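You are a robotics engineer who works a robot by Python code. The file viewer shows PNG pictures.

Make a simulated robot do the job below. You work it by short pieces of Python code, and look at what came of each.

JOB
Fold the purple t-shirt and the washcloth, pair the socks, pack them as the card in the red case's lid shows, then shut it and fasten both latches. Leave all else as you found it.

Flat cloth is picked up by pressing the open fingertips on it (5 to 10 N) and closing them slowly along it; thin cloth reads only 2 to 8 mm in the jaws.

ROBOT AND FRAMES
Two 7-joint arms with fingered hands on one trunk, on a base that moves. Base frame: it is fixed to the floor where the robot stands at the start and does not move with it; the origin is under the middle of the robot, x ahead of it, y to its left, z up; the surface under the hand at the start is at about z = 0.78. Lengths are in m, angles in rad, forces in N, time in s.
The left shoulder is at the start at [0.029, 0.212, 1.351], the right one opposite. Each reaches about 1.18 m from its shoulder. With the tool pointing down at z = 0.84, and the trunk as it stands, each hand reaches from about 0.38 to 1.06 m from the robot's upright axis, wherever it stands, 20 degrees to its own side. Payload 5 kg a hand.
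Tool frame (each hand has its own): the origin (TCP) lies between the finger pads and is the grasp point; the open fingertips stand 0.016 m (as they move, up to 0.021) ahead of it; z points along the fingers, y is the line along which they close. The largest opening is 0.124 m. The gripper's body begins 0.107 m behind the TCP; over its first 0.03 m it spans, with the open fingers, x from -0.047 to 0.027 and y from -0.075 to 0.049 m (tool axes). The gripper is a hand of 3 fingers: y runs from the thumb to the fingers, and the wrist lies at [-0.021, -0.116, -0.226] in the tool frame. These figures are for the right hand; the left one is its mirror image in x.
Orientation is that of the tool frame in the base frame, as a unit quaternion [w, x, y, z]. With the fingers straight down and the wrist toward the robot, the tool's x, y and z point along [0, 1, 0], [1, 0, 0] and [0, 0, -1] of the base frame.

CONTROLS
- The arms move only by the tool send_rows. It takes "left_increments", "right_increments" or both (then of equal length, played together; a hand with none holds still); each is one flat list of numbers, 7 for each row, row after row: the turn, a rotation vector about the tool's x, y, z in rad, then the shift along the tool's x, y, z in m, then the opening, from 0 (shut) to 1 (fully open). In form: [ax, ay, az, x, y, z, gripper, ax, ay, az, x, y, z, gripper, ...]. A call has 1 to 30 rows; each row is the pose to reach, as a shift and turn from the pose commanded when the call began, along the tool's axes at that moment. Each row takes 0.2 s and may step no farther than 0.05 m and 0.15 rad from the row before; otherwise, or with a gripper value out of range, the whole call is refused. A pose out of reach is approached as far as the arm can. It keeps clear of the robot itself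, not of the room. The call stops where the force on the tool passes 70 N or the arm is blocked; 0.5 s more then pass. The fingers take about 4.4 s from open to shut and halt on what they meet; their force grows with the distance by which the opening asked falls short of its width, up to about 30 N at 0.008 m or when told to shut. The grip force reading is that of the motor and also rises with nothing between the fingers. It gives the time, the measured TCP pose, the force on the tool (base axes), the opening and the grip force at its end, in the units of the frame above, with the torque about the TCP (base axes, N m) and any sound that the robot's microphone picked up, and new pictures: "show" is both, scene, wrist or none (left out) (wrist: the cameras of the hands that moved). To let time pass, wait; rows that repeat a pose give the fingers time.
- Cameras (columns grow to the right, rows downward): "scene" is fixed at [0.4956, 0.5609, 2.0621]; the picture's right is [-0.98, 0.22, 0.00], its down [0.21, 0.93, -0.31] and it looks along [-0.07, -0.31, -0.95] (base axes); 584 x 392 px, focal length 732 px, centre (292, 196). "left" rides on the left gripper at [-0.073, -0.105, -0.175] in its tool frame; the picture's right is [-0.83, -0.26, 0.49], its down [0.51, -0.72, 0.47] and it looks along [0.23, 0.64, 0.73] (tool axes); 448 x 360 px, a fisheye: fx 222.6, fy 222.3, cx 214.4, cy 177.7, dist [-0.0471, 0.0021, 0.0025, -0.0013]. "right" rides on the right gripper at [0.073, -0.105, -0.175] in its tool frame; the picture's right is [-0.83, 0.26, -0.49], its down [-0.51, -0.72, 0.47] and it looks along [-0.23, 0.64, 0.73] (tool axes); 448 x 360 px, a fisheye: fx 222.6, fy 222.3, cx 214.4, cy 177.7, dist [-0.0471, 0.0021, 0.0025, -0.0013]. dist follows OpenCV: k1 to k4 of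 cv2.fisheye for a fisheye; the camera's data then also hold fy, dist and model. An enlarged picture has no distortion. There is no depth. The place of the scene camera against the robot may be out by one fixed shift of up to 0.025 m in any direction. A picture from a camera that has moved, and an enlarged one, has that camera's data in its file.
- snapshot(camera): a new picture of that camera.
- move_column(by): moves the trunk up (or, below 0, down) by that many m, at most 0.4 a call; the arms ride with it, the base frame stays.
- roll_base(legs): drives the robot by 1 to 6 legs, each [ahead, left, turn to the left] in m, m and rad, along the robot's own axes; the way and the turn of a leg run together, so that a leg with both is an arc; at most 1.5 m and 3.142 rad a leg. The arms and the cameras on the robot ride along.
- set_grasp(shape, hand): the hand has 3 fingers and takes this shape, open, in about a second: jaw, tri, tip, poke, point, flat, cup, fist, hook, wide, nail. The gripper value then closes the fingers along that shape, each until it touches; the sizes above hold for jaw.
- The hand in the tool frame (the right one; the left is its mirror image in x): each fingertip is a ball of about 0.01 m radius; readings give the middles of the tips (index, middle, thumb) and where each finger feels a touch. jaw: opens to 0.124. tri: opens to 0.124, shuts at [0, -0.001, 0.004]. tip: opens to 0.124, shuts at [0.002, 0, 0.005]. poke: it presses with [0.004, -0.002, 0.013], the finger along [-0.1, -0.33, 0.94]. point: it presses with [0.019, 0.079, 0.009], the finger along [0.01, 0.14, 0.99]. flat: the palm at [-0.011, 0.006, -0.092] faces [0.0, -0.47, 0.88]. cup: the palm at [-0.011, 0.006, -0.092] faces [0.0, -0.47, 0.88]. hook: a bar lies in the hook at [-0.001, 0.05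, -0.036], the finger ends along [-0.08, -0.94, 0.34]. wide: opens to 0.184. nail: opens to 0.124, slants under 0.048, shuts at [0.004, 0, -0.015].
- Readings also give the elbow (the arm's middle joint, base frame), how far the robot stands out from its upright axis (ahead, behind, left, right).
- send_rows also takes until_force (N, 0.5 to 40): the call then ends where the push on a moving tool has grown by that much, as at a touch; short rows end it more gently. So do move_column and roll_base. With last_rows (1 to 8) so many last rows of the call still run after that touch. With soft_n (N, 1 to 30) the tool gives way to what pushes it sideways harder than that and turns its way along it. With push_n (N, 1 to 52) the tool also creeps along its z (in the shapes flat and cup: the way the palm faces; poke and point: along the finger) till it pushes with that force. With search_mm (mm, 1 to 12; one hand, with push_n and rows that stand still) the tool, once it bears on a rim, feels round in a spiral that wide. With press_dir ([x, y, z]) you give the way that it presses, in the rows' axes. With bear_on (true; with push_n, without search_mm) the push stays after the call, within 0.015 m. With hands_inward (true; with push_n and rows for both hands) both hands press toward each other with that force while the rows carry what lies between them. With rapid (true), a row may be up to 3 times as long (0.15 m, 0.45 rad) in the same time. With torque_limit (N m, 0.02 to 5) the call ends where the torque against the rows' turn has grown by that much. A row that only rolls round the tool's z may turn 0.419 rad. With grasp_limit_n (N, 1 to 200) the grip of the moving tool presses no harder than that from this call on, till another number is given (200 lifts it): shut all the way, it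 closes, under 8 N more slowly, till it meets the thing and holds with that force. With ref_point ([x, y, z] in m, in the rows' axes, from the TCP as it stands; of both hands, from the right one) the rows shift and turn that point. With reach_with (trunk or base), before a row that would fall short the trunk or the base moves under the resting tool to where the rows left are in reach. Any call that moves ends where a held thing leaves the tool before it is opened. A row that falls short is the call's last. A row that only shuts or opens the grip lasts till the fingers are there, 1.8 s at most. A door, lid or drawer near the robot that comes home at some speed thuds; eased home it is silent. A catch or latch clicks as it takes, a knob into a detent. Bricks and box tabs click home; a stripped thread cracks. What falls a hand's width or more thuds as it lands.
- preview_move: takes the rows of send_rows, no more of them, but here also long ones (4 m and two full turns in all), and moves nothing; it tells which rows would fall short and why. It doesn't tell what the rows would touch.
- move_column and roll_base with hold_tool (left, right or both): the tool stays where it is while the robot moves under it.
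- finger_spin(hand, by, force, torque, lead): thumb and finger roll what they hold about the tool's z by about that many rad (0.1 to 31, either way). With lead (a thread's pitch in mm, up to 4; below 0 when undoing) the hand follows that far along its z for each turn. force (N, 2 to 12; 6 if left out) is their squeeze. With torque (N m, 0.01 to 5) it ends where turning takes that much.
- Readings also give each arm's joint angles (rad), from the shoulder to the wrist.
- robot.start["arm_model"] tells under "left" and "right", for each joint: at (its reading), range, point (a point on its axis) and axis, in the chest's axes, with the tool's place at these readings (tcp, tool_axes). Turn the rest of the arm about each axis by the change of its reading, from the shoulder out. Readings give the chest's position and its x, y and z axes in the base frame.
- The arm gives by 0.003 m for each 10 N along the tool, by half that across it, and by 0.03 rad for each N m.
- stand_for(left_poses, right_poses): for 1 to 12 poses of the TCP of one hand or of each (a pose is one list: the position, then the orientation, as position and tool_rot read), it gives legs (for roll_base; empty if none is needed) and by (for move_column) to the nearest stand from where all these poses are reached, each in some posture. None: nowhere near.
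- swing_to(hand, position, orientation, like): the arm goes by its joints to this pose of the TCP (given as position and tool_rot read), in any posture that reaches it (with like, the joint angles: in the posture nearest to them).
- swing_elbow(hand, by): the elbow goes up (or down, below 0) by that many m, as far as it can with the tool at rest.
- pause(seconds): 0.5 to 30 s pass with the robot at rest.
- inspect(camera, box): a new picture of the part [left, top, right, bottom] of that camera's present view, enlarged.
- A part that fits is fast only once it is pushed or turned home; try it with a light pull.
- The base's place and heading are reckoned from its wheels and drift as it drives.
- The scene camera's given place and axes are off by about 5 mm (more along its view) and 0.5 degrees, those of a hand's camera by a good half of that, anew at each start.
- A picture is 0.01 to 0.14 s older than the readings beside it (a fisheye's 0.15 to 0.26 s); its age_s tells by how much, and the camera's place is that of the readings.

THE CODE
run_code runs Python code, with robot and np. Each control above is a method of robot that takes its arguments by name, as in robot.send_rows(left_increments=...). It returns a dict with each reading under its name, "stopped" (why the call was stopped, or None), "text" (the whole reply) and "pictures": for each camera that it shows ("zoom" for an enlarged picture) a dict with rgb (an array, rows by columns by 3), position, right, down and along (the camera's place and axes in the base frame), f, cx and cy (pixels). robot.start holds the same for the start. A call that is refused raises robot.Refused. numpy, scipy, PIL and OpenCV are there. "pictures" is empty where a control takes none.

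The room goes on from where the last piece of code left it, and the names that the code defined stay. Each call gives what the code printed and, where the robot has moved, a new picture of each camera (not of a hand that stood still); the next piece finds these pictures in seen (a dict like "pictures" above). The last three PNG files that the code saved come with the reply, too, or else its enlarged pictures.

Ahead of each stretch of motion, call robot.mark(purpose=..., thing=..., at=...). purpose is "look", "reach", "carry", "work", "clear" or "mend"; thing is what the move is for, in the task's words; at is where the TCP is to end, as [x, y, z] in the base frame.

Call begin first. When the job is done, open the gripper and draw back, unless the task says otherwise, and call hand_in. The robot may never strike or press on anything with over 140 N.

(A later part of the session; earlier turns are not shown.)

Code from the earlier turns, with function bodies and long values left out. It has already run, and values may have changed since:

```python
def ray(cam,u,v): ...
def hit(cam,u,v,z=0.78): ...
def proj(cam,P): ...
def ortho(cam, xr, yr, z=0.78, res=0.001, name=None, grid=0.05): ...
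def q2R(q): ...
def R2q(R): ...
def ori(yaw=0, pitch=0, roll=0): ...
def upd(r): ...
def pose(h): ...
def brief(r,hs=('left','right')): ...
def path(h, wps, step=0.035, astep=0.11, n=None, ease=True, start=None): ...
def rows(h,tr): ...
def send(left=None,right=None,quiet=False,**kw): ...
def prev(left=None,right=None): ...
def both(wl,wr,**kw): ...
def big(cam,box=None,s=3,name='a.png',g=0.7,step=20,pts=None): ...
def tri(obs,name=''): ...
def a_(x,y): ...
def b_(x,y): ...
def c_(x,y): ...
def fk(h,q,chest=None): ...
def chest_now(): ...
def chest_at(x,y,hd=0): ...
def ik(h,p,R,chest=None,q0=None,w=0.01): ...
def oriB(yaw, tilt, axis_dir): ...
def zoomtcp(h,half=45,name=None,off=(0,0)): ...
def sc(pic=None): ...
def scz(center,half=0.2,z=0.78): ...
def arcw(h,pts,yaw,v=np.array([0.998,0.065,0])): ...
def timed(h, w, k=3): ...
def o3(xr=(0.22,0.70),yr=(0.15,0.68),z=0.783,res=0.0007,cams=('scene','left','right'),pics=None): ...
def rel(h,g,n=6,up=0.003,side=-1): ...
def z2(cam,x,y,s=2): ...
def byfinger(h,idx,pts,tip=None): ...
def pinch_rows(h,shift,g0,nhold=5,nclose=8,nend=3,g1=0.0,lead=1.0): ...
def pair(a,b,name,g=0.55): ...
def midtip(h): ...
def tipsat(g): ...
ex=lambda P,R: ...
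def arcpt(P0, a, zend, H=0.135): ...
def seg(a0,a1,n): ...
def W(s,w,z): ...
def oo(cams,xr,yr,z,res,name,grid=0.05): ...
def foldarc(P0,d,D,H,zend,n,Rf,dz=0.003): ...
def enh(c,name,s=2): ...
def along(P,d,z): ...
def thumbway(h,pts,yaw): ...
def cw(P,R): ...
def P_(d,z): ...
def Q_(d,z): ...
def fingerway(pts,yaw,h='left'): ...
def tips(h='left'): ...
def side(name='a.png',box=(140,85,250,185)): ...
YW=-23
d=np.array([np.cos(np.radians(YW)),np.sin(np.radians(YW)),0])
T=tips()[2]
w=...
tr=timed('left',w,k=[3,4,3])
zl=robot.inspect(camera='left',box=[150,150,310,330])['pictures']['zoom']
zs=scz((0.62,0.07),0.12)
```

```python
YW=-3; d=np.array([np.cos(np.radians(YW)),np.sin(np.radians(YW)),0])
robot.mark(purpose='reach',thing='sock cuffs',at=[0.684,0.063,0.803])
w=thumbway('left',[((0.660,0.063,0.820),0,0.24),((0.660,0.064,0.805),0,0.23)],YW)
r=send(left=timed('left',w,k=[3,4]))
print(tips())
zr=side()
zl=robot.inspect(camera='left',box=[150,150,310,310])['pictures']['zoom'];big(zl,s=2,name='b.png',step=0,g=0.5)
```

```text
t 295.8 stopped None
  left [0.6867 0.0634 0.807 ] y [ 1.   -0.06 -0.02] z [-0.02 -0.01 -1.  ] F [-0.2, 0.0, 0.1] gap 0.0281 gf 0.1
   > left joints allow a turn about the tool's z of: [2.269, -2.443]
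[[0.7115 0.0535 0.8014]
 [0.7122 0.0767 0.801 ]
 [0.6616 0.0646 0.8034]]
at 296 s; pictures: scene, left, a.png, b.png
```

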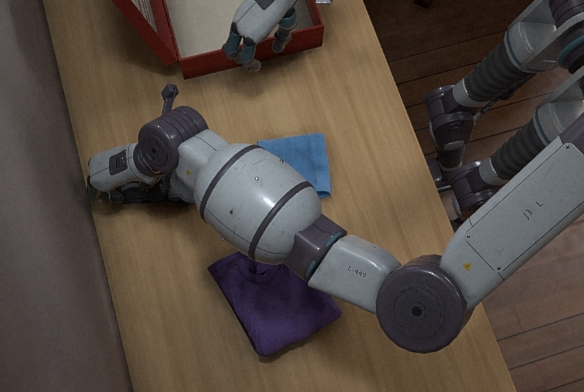

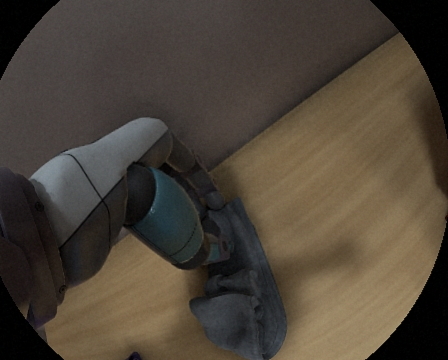

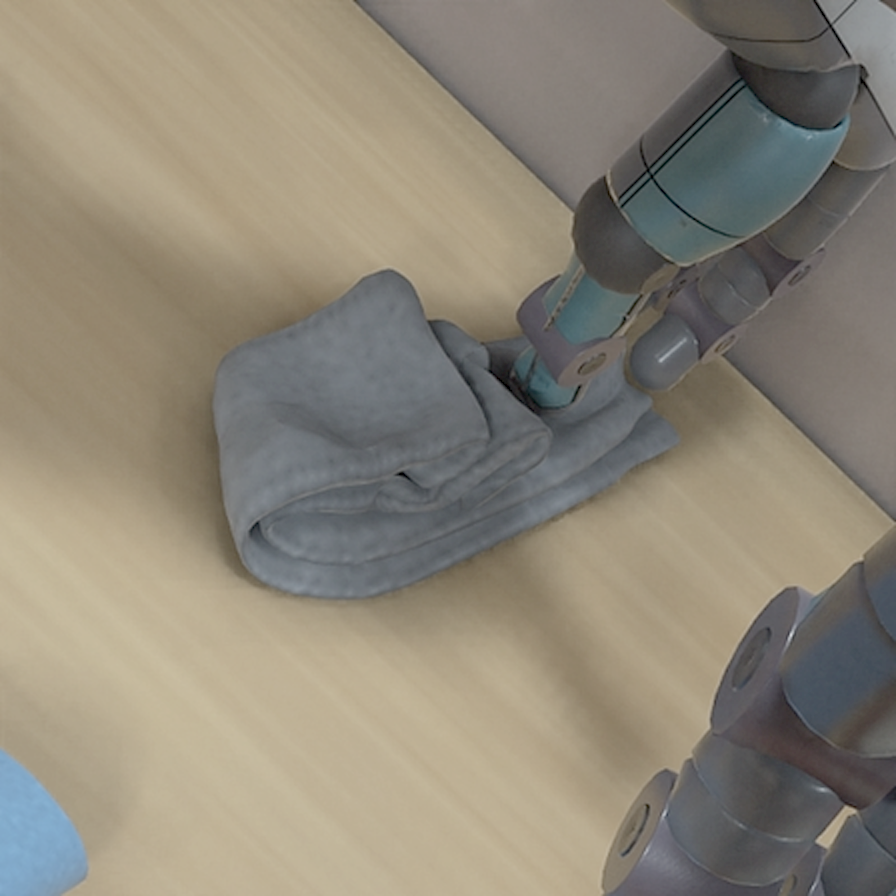

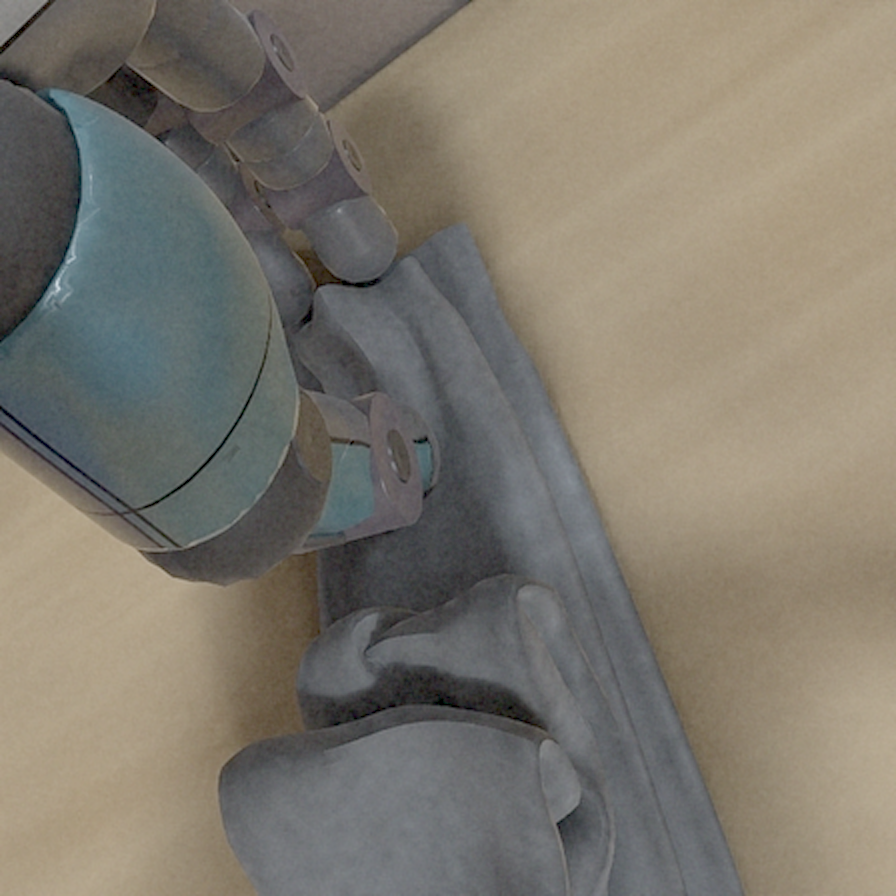

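```python
robot.mark(purpose='work',thing='sock cuffs',at=[0.675,0.064,0.799])
tr=pinch_rows('left',-0.011*d,0.23,nhold=6,nclose=10)
r=send(left=tr,push_n=6,grasp_limit_n=15)
print(tips())
zr=side()
zl=robot.inspect(camera='left',box=[150,150,310,310])['pictures']['zoom'];big(zl,s=2,name='b.png',step=0,g=0.5)
```

```text
t 300.1 stopped None
  left [0.6762 0.0636 0.7997] y [ 1.   -0.06 -0.02] z [-0.02 -0.01 -1.  ] F [1.3, 0.7, 7.2] gap 0.0107 gf 15.0
   > left_mean force: [1.72, 0.46, 6.93]
   > right_mean force: [0.27, -0.03, 0.02]
   > left joints allow a turn about the tool's z of: [2.443, -2.443]
[[0.69   0.0536 0.7955]
 [0.6895 0.0787 0.7956]
 [0.6689 0.0628 0.7986]]
at 301 s; pictures: scene, left, a.png, b.png
```

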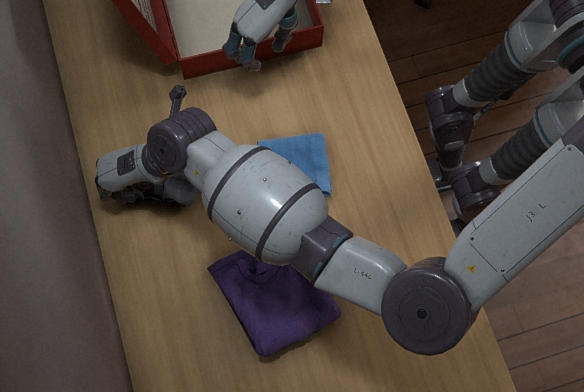

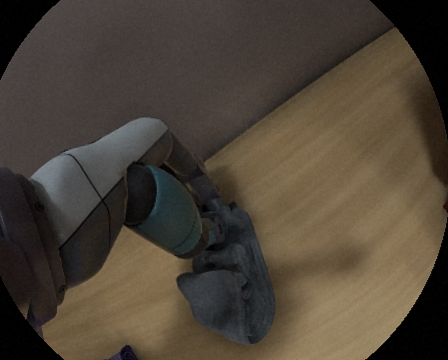

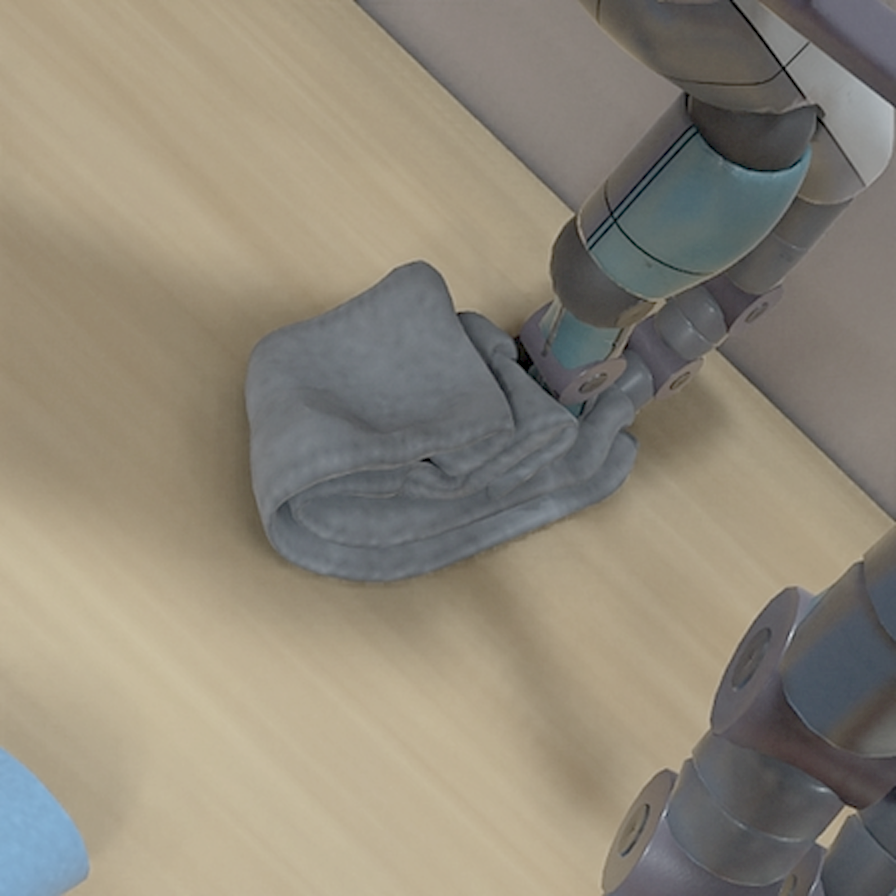

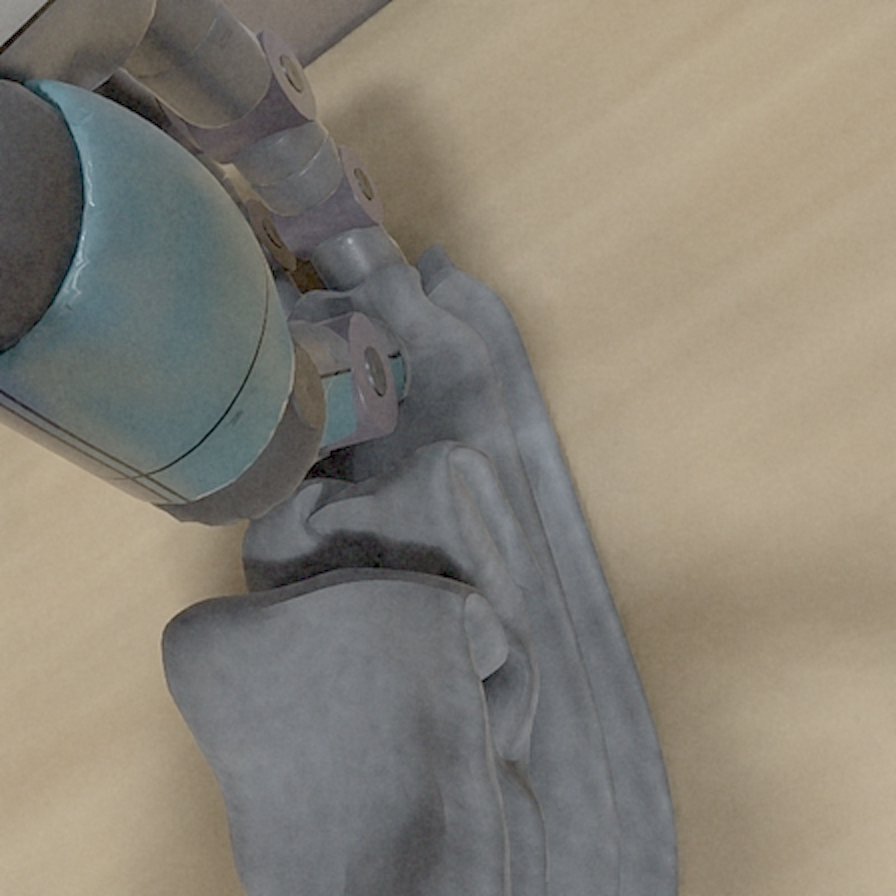

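```python
p,R=pose('left')
robot.mark(purpose='work',thing='sock cuffs',at=[0.615,0.076,0.852])
w=[((0.675,0.064,0.812),ori(-3,2),0),((0.664,0.066,0.838),ori(-5,9),0),((0.642,0.070,0.855),ori(-8,17),0),((0.616,0.076,0.854),ori(-10,24),0)]
tr=timed('left',w,k=[3,3,3,4])
pv=prev(left=tr)
r=send(left=tr)
print(tips())
zr=side()
zl=robot.inspect(camera='left',box=[150,150,310,310])['pictures']['zoom'];big(zl,s=2,name='b.png',step=0,g=0.5)
```

```text
every row is in reach
left fingertips at the last pose, as now bent (base frame): [[0.628, 0.064, 0.853], [0.629, 0.09, 0.852], [0.609, 0.076, 0.847]]
t 304.3 stopped None
  left [0.6152 0.0752 0.8515] y [ 0.9  -0.15  0.41] z [ 0.4  -0.06 -0.91] F [-0.1, 0.4, 0.2] gap 0.01 gf 15.3
   > left joints allow a turn about the tool's z of: [1.396, -1.222]
[[0.6277 0.0651 0.8542]
 [0.6292 0.0895 0.8536]
 [0.609  0.075  0.8474]]
at 304 s; pictures: scene, left, a.png, b.png
```

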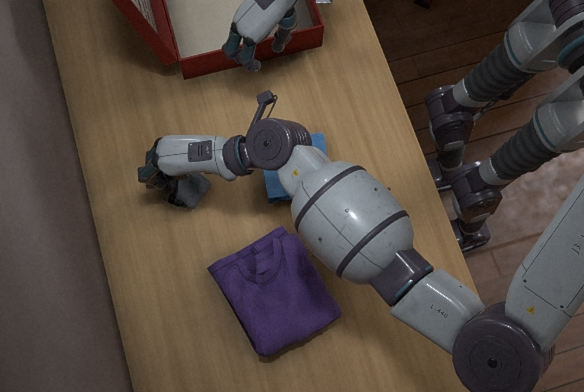

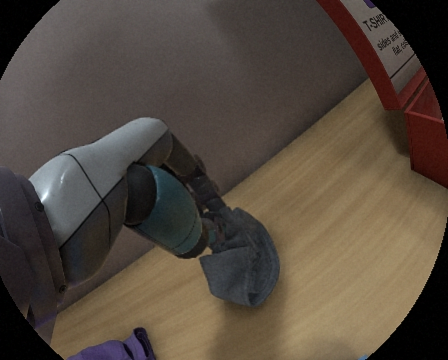

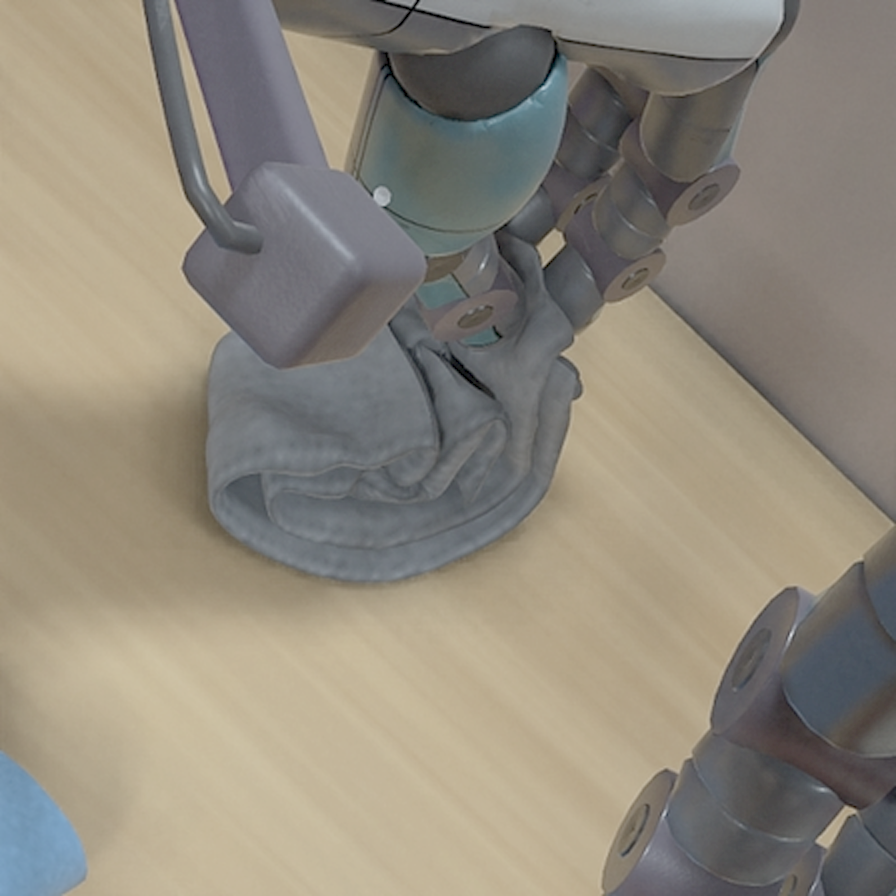

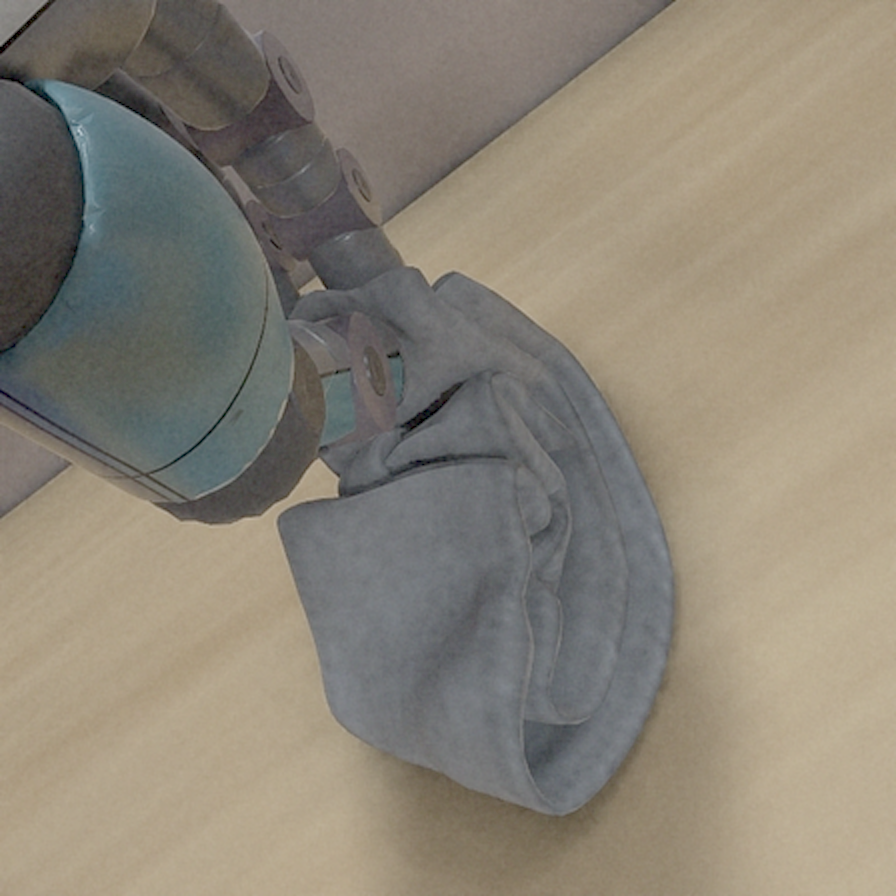

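```python
robot.mark(purpose='work',thing='sock cuffs',at=[0.565,0.09,0.83])
w=[((0.604,0.078,0.845),ori(-10,26),0.0)]+fingerway([((0.608,0.081,0.845),10,0.17),((0.596,0.084,0.836),-5,0.28),((0.590,0.085,0.824),-10,0.30)],-12)
tr=timed('left',w,k=[3,4,4,3])
pv=prev(left=tr)
r=send(left=tr)
print(tips())
zr=side()
zl=robot.inspect(camera='left',box=[150,150,310,310])['pictures']['zoom'];big(zl,s=2,name='b.png',step=0,g=0.5)
```

```text
every row is in reach
left fingertips at the last pose, as now bent (base frame): [[0.573, 0.077, 0.827], [0.576, 0.101, 0.828], [0.555, 0.088, 0.833]]
t 307.7 stopped None
  left [0.5628 0.0877 0.8336] y [ 0.96 -0.21 -0.17] z [-0.17  0.04 -0.98] F [0.2, -0.1, 0.4] gap 0.0377 gf 0.1
   > left joints allow a turn about the tool's z of: [3.665, -2.094]
[[0.5874 0.0742 0.824 ]
 [0.5925 0.0983 0.8236]
 [0.5345 0.0939 0.8358]]
at 308 s; pictures: scene, left, a.png, b.png
```

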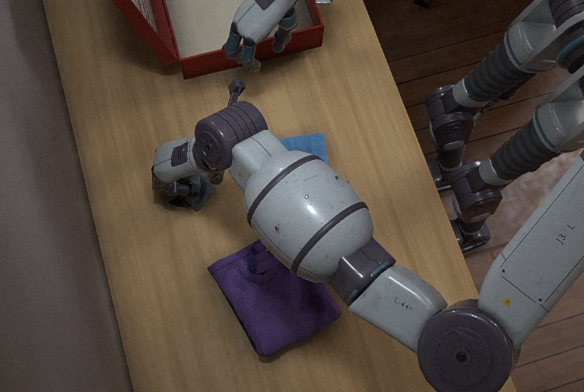

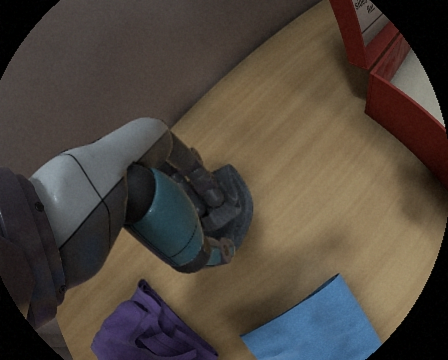

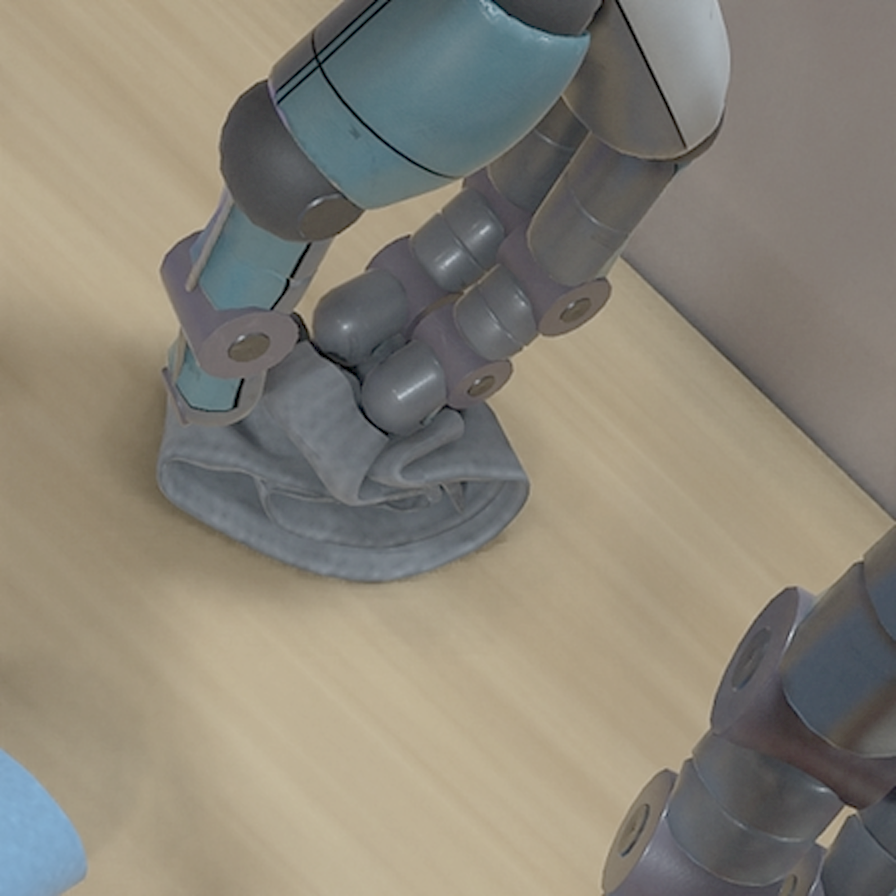

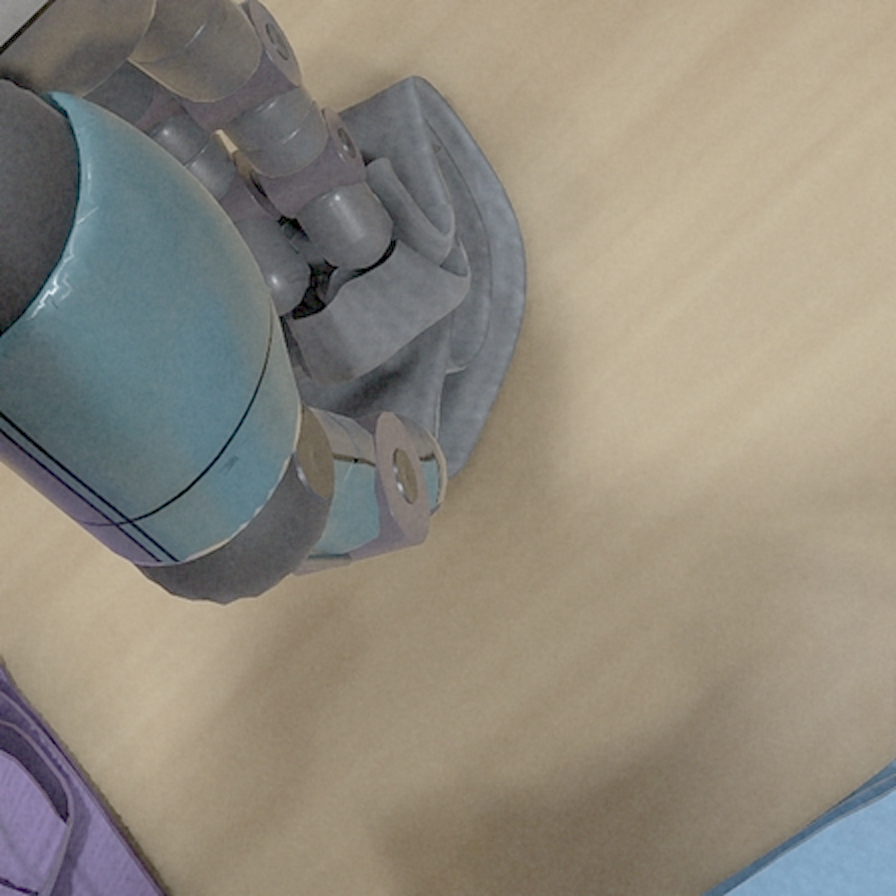

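```python
A=tri([z2(zr,160,482),z2(zl,448,478)],'apex corner')
B=tri([z2(zr,528,488),z2(zl,415,78)],'front corner')
C=tri([z2(zr,355,502),z2(zl,468,295)],'B fold corner')
D=tri([z2(zr,460,412),z2(zl,380,160)],'A tail corner')
E=tri([z2(zr,375,480),z2(zl,445,258)],'A fold corner')
G=tri([z2(zr,380,582),z2(zl,525,290)],'bottom mid')
print(np.linalg.norm(A-B))
zs=scz((0.58,0.08),0.10)
oo([zs,zl],(0.49,0.68),(0.0,0.17),0.805,0.0004,'a.png',grid=0.02)
```

```text
apex corner [0.5401 0.0948 0.7852] [2.8 2.8]
front corner [0.6273 0.0378 0.7949] [2.8 2.8]
B fold corner [0.5658 0.0594 0.8037] [4.6 4.6]
A tail corner [0.5973 0.0563 0.8235] [1.8 1.8]
A fold corner [0.5761 0.0599 0.8045] [2.9 2.9]
bottom mid [0.5637 0.0457 0.7904] [8.5 8.5]
0.10468007944910362
at 308 s; pictures: a.png
```

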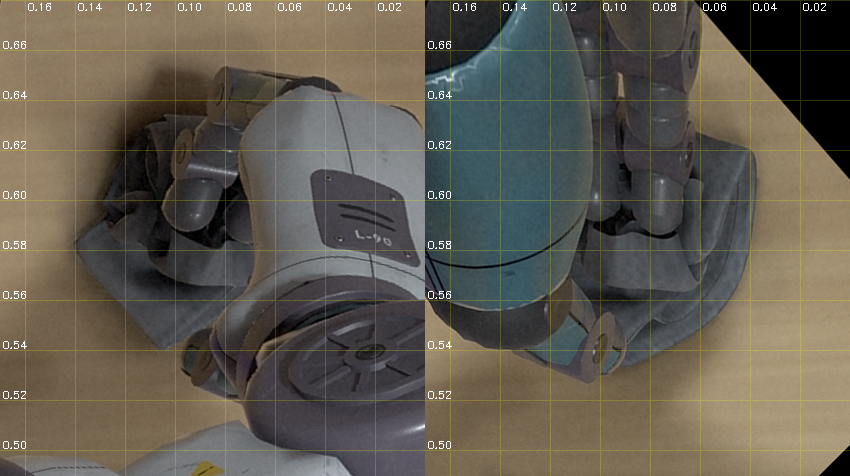

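```python
def twotip(T,F,h='left'):
    # pose from thumb and mid-finger tip centres
    T=np.array(T);F=np.array(F);v_=F-T
    yaw=np.degrees(np.arctan2(v_[1],v_[0])); pt=np.degrees(np.arctan2(v_[2],np.hypot(v_[0],v_[1])))
    g=(np.linalg.norm(v_)/2-0.0105)/0.0615
    R=ori(yaw,pt)
    return ((T+F)/2-R.apply([0.002 if h=='left' else -0.002,0,0.004]),R,float(np.clip(g,0,1)))
robot.mark(purpose='work',thing='sock cuffs',at=[0.537,0.098,0.815])
Tt=(0.519,0.102,0.801)
w=[twotip((0.518,0.101,0.826),(0.587,0.087,0.8255)),twotip(Tt,(0.583,0.088,0.826)),twotip(Tt,(0.568,0.091,0.826)),twotip(Tt,(0.552,0.095,0.822))]
print([(a[0].round(3),a[2]) for a in w])
tr=timed('left',w,k=[3,4,4,4])
pv=prev(left=tr)
if 'every row' in pv['text']:
    r=send(left=tr)
    print(tips())
    zr=side(box=(130,85,240,185))
    zl=robot.inspect(camera='left',box=[150,130,310,290])['pictures']['zoom'];big(zl,s=2,name='b.png',step=0,g=0.5)
```

```text
[(array([0.552, 0.092, 0.83 ]), 0.40168895163964985), (array([0.549, 0.093, 0.817]), 0.39936035311408735), (array([0.541, 0.095, 0.817]), 0.2853506366749829), (array([0.533, 0.097, 0.815]), 0.15233034937082135)]
every row is in reach
left fingertips at the last pose, as now bent (base frame): [[0.557, 0.084, 0.825], [0.562, 0.107, 0.825], [0.51, 0.102, 0.797]]
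t 311.2 stopped None
  left [0.5325 0.0974 0.8148] y [ 0.83 -0.18  0.52] z [ 0.51 -0.11 -0.85] F [0.1, 0.2, 0.2] gap 0.0218 gf 7.0
   > left joints allow a turn about the tool's z of: [1.92, -2.967]
[[0.5474 0.0863 0.82  ]
 [0.5529 0.1095 0.8214]
 [0.5164 0.1012 0.8013]]
at 311 s; pictures: scene, left, a.png, b.png
```

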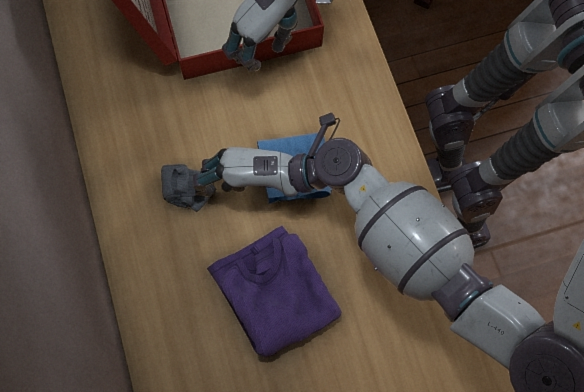

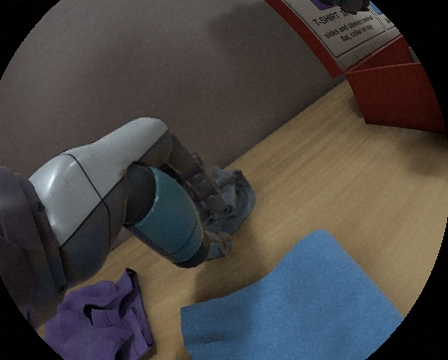

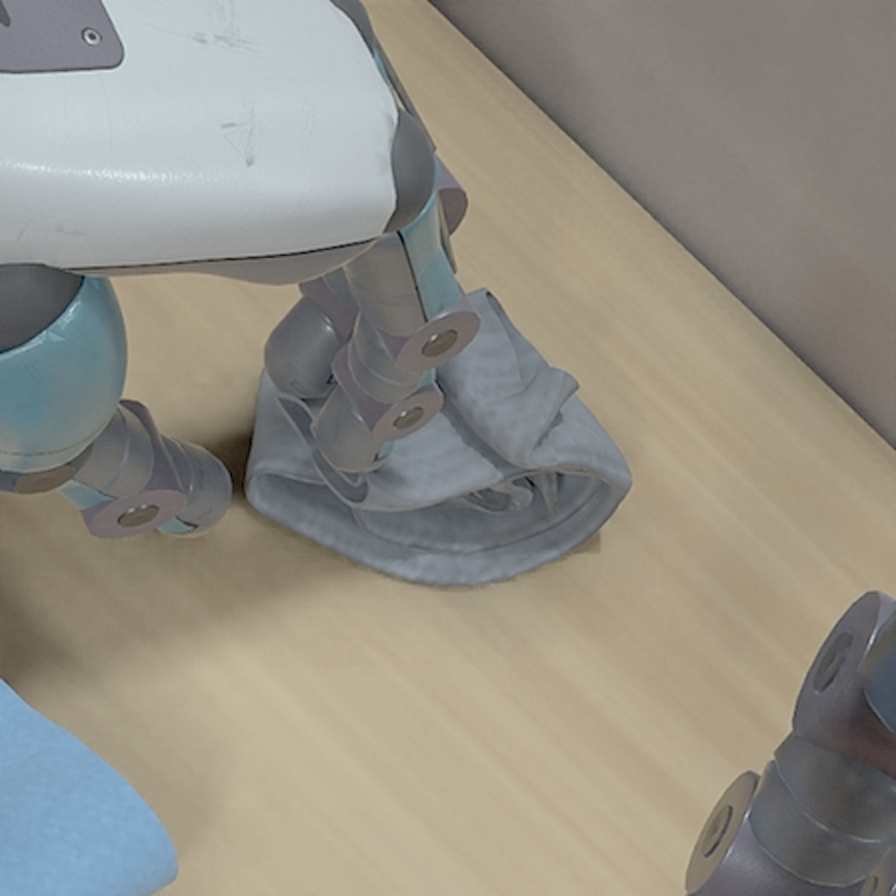

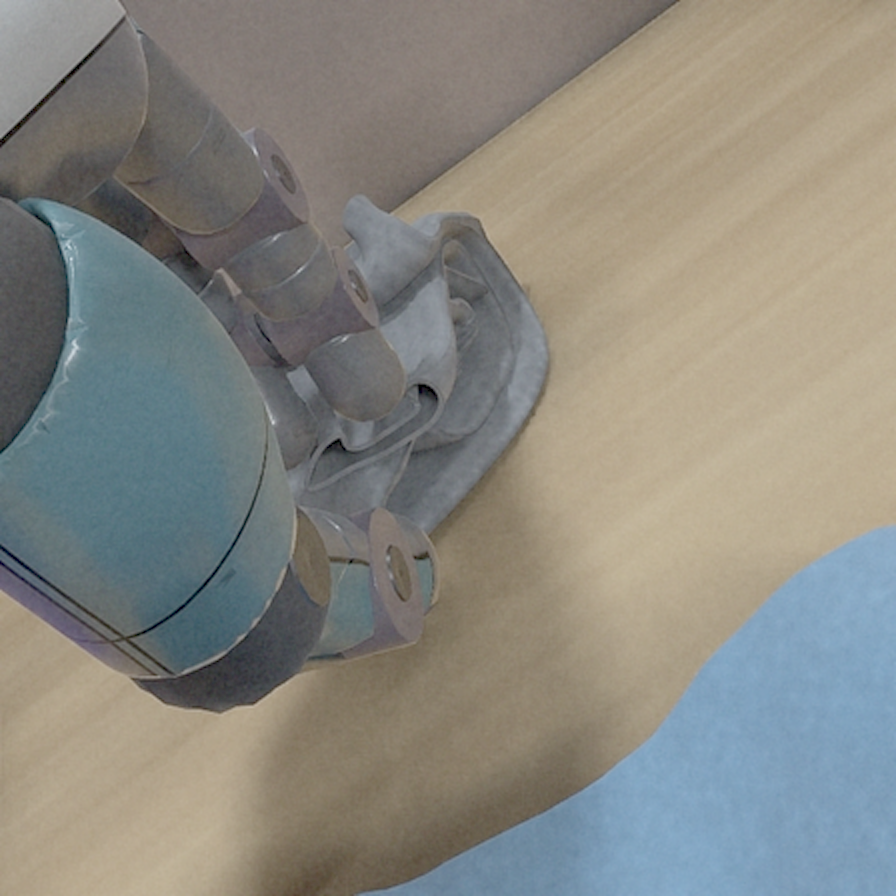

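```python
A=tri([z2(zr,575,385),z2(zl,355,200)],'A tail corner')
B=tri([z2(zr,630,485),z2(zl,478,222)],'front corner')
C=tri([z2(zr,520,465),z2(zl,440,262)],'A fold corner')
zs=scz((0.58,0.08),0.08)
oo([zs],(0.49,0.68),(0.0,0.17),0.815,0.00025,'a.png',grid=0.02)
print(hit(zr,487/2,290/2,0.82),hit(zr,487/2,290/2,0.83))
```

```text
A tail corner [0.6032 0.059  0.8381] [5.4 5.4]
front corner [0.6281 0.0353 0.8059] [3.4 3.4]
A fold corner [0.588  0.0526 0.8173] [3. 3.]
[0.6223 0.0958 0.82  ] [0.6102 0.0908 0.83  ]
at 311 s; pictures: a.png
```

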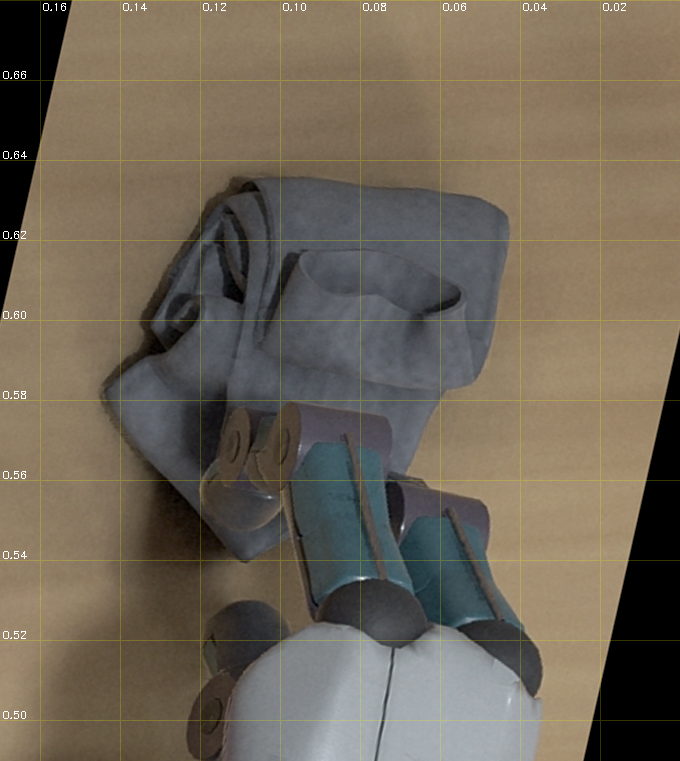

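```python
robot.mark(purpose='work',thing='sock cuffs',at=[0.567,0.078,0.838])
T=tips()[2]
w=thumbway('left',[(T+[0.002,0,0.03],28,0.17),((0.575,0.082,0.860),17,0.17),((0.630,0.069,0.853),14,0.17),((0.637,0.068,0.829),14,0.17),((0.602,0.073,0.832),18,0.17),((0.567,0.080,0.831),22,0.17),((0.548,0.083,0.828),24,0.17)],-10)
tr=timed('left',w,k=[3,3,3,3,4,4,3])
pv=prev(left=tr)
if 'every row' in pv['text']:
    r=send(left=tr)
    print(tips())
    zr=side(box=(130,85,240,185))
    zs=scz((0.58,0.08),0.08)
    oo([zs],(0.49,0.68),(0.0,0.17),0.815,0.00025,'b.png',grid=0.02)
```

```text
every row is in reach
left fingertips at the last pose, as now bent (base frame): [[0.581, 0.069, 0.843], [0.586, 0.092, 0.843], [0.548, 0.083, 0.828]]
t 316.3 stopped None
  left [0.5652 0.079  0.8397] y [ 0.9  -0.16  0.41] z [ 0.41 -0.07 -0.91] F [0.0, 0.1, 0.0] gap 0.0207 gf 0.0
   > left joints allow a turn about the tool's z of: [1.571, -1.222]
[[0.5834 0.0673 0.8437]
 [0.5874 0.0911 0.8437]
 [0.5482 0.0825 0.8276]]
at 316 s; pictures: scene, left, a.png, b.png
```

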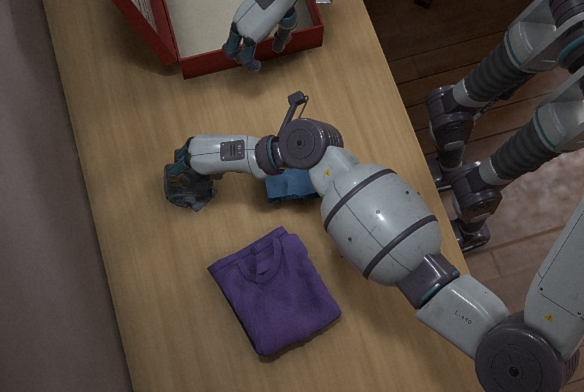

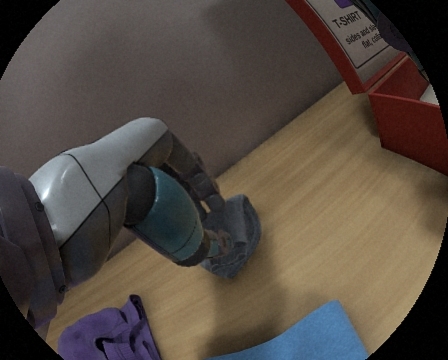

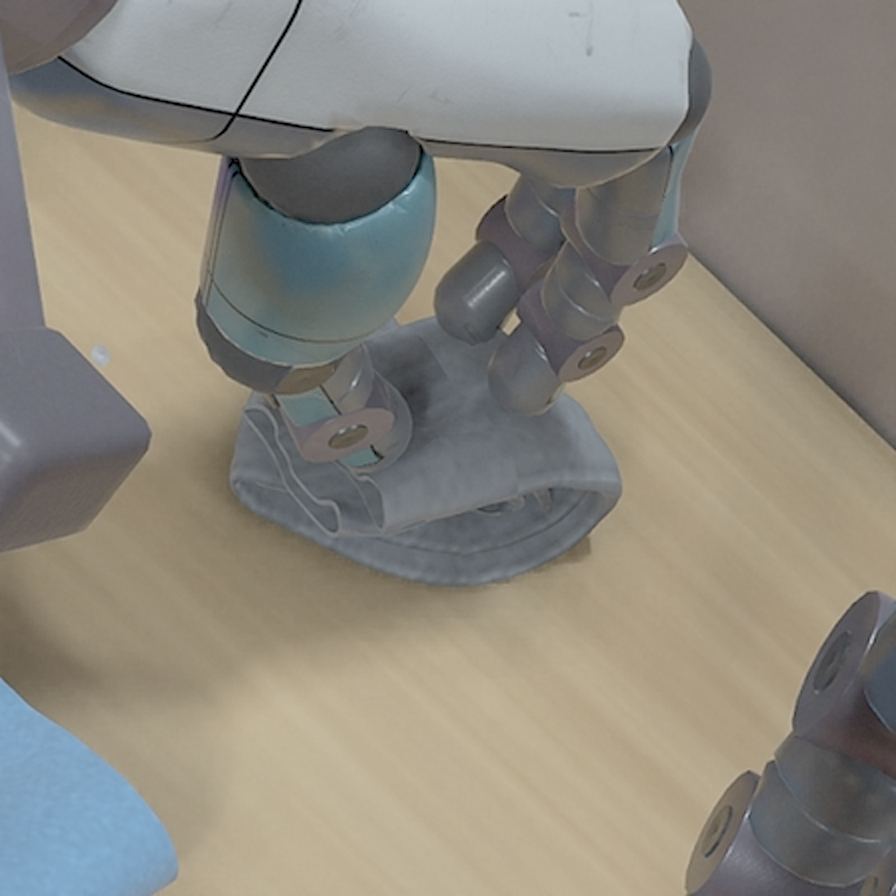

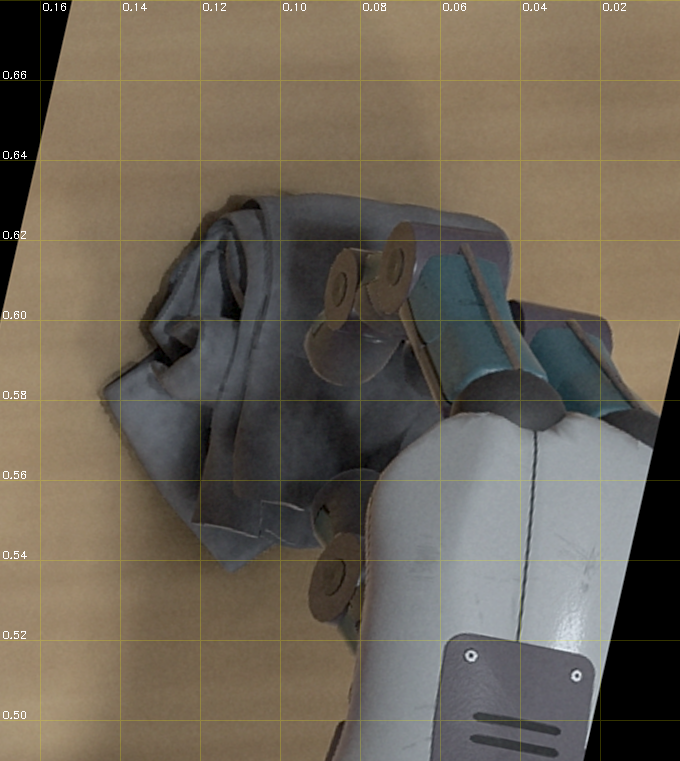

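```python
robot.mark(purpose='reach',thing='rolled socks',at=[0.594,0.095,0.80])
pl,Rl=pose('left'); pr,Rr_=pose('right')
wl=[(pl+[0,0,0.03],ori(-10,20),0.17),((0.545,0.17,0.905),ori(-25,10),0.22),((0.49,0.31,0.90),ori(-52,3),0.30),((0.450,0.379,0.875),ori(-71,0),0.34)]
wr=[(pr+[0.002,0,0],ori(19),0.32),((0.43,-0.06,0.925),ori(8),0.5),((0.53,0.02,0.905),ori(-16),0.70),((0.594,0.095,0.862),ori(-35,0),0.86)]
k=[3,5,6,6]
tl=timed('left',wl,k);tr=timed('right',wr,k)
pv=prev(left=tl,right=tr)
if 'every row' in pv['text']:
    r=send(left=tl,right=tr)
    zs=scz((0.58,0.08),0.10)
    zr=robot.inspect(camera='right',box=[130,150,290,310])['pictures']['zoom']
    oo([zs,zr],(0.49,0.68),(0.0,0.19),0.80,0.0004,'a.png',grid=0.02)
    big(zr,s=2,name='b.png',step=0,g=0.55)
```

```text
every row is in reach
left fingertips at the last pose, as now bent (base frame): [[0.449, 0.358, 0.87], [0.471, 0.365, 0.87], [0.443, 0.399, 0.871]]
right fingertips at the last pose, as now bent (base frame): [[0.62, 0.088, 0.856], [0.606, 0.067, 0.856], [0.571, 0.11, 0.857]]
t 321.5 stopped None
  left [0.4504 0.38   0.8754] y [ 0.32 -0.95 -0.  ] z [-0. -0. -1.] F [-0.2, 0.1, -0.2] gap 0.0414 gf 0.0
  right [0.594  0.0953 0.8619] y [ 0.82 -0.57  0.  ] z [ 0. -0. -1.] F [0.2, 0.0, 0.1] gap 0.1077 gf 0.0
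   > left joints allow a turn about the tool's z of: [2.618, -0.524]
   > right joints allow a turn about the tool's z of: [0.698, -4.538]
at 322 s; pictures: scene, right, left, a.png, b.png
```

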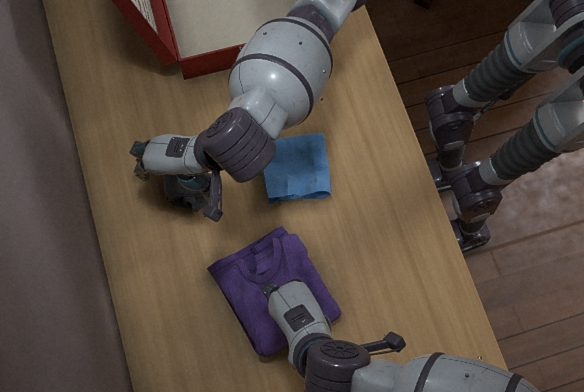

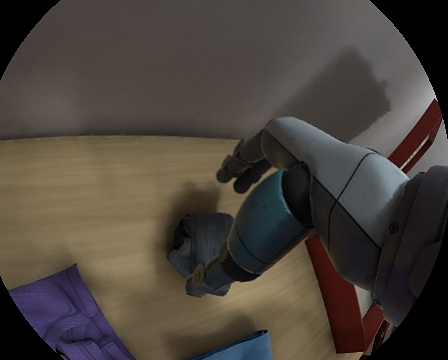

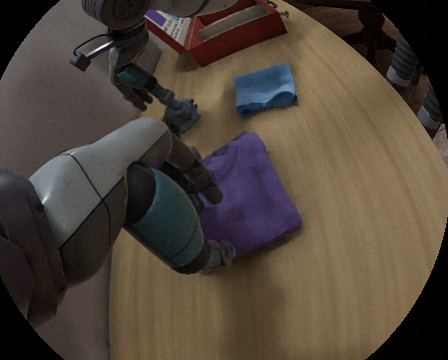

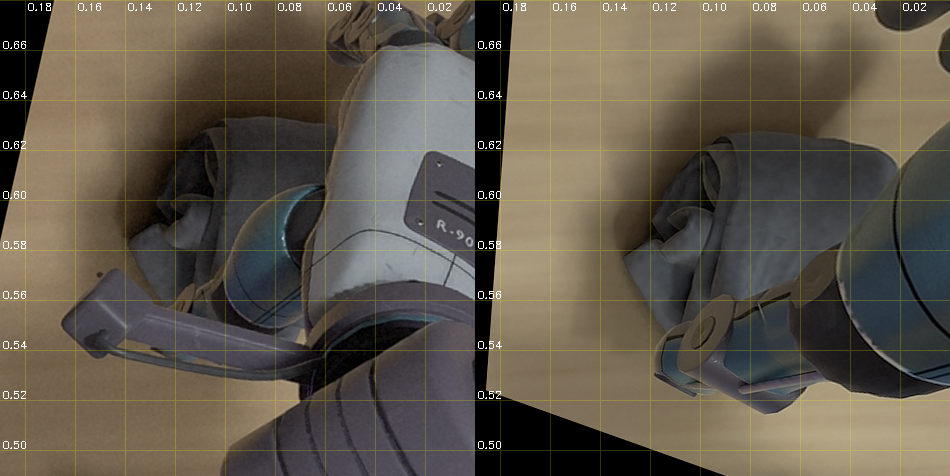

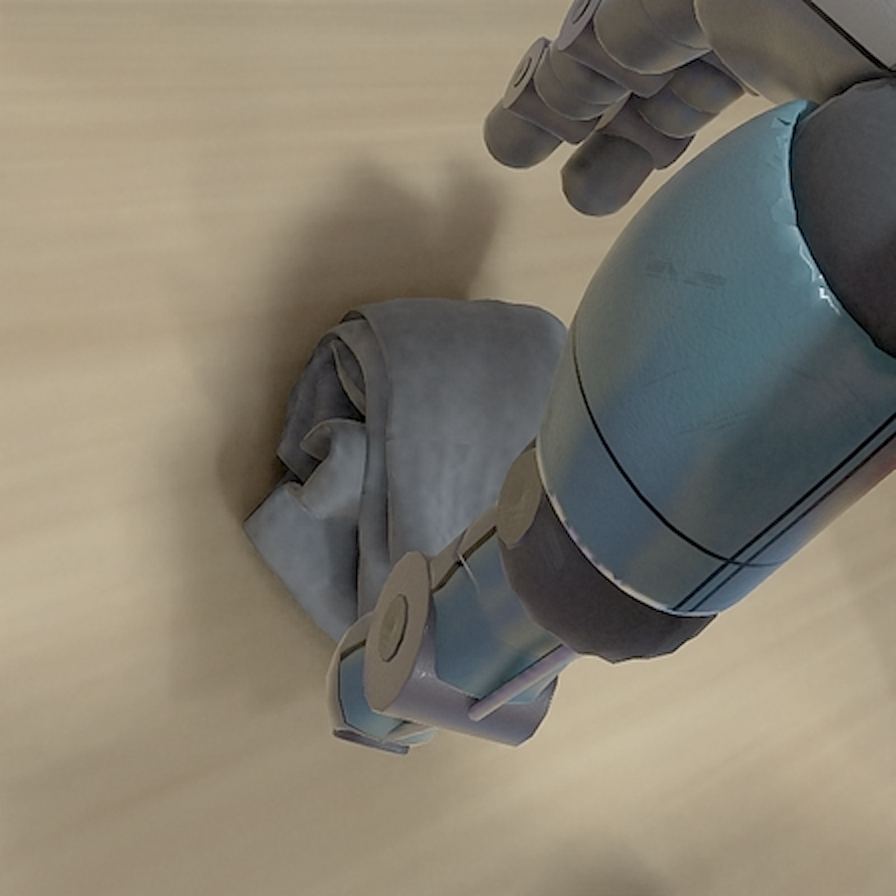

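```python
robot.mark(purpose='reach',thing='rolled socks',at=[0.591,0.087,0.80])
Pg=np.array([0.591,0.087,0.7995])
w=[(Pg+[0,0,0.03],ori(-35),0.87),(Pg,ori(-35),0.86),(Pg,ori(-35),0.33)]
tr=timed('right',w,k=[3,4,14])
r=send(right=tr,grasp_limit_n=15)
print(tips('right'))
zr=robot.inspect(camera='right',box=[130,150,290,310])['pictures']['zoom'];big(zr,s=2,name='a.png',step=0,g=0.55)
zl=robot.inspect(camera='left',box=[135,65,215,145])['pictures']['zoom'];big(zl,s=2,name='b.png',step=0,g=0.55)
```

```text
t 329.1 stopped None
  right [0.5904 0.0874 0.7991] y [ 0.82 -0.57 -0.  ] z [-0.  0. -1.] F [0.3, -0.2, 0.6] gap 0.0314 gf 2.9
   > left_mean force: [-0.05, 0.1, -0.16]
   > right_mean force: [0.27, -0.12, 0.32]
   > right joints allow a turn about the tool's z of: [1.047, -4.538]
[[0.6153 0.0801 0.7944]
 [0.6031 0.0599 0.7955]
 [0.5751 0.1    0.7973]]
at 330 s; pictures: scene, right, a.png, b.png
```

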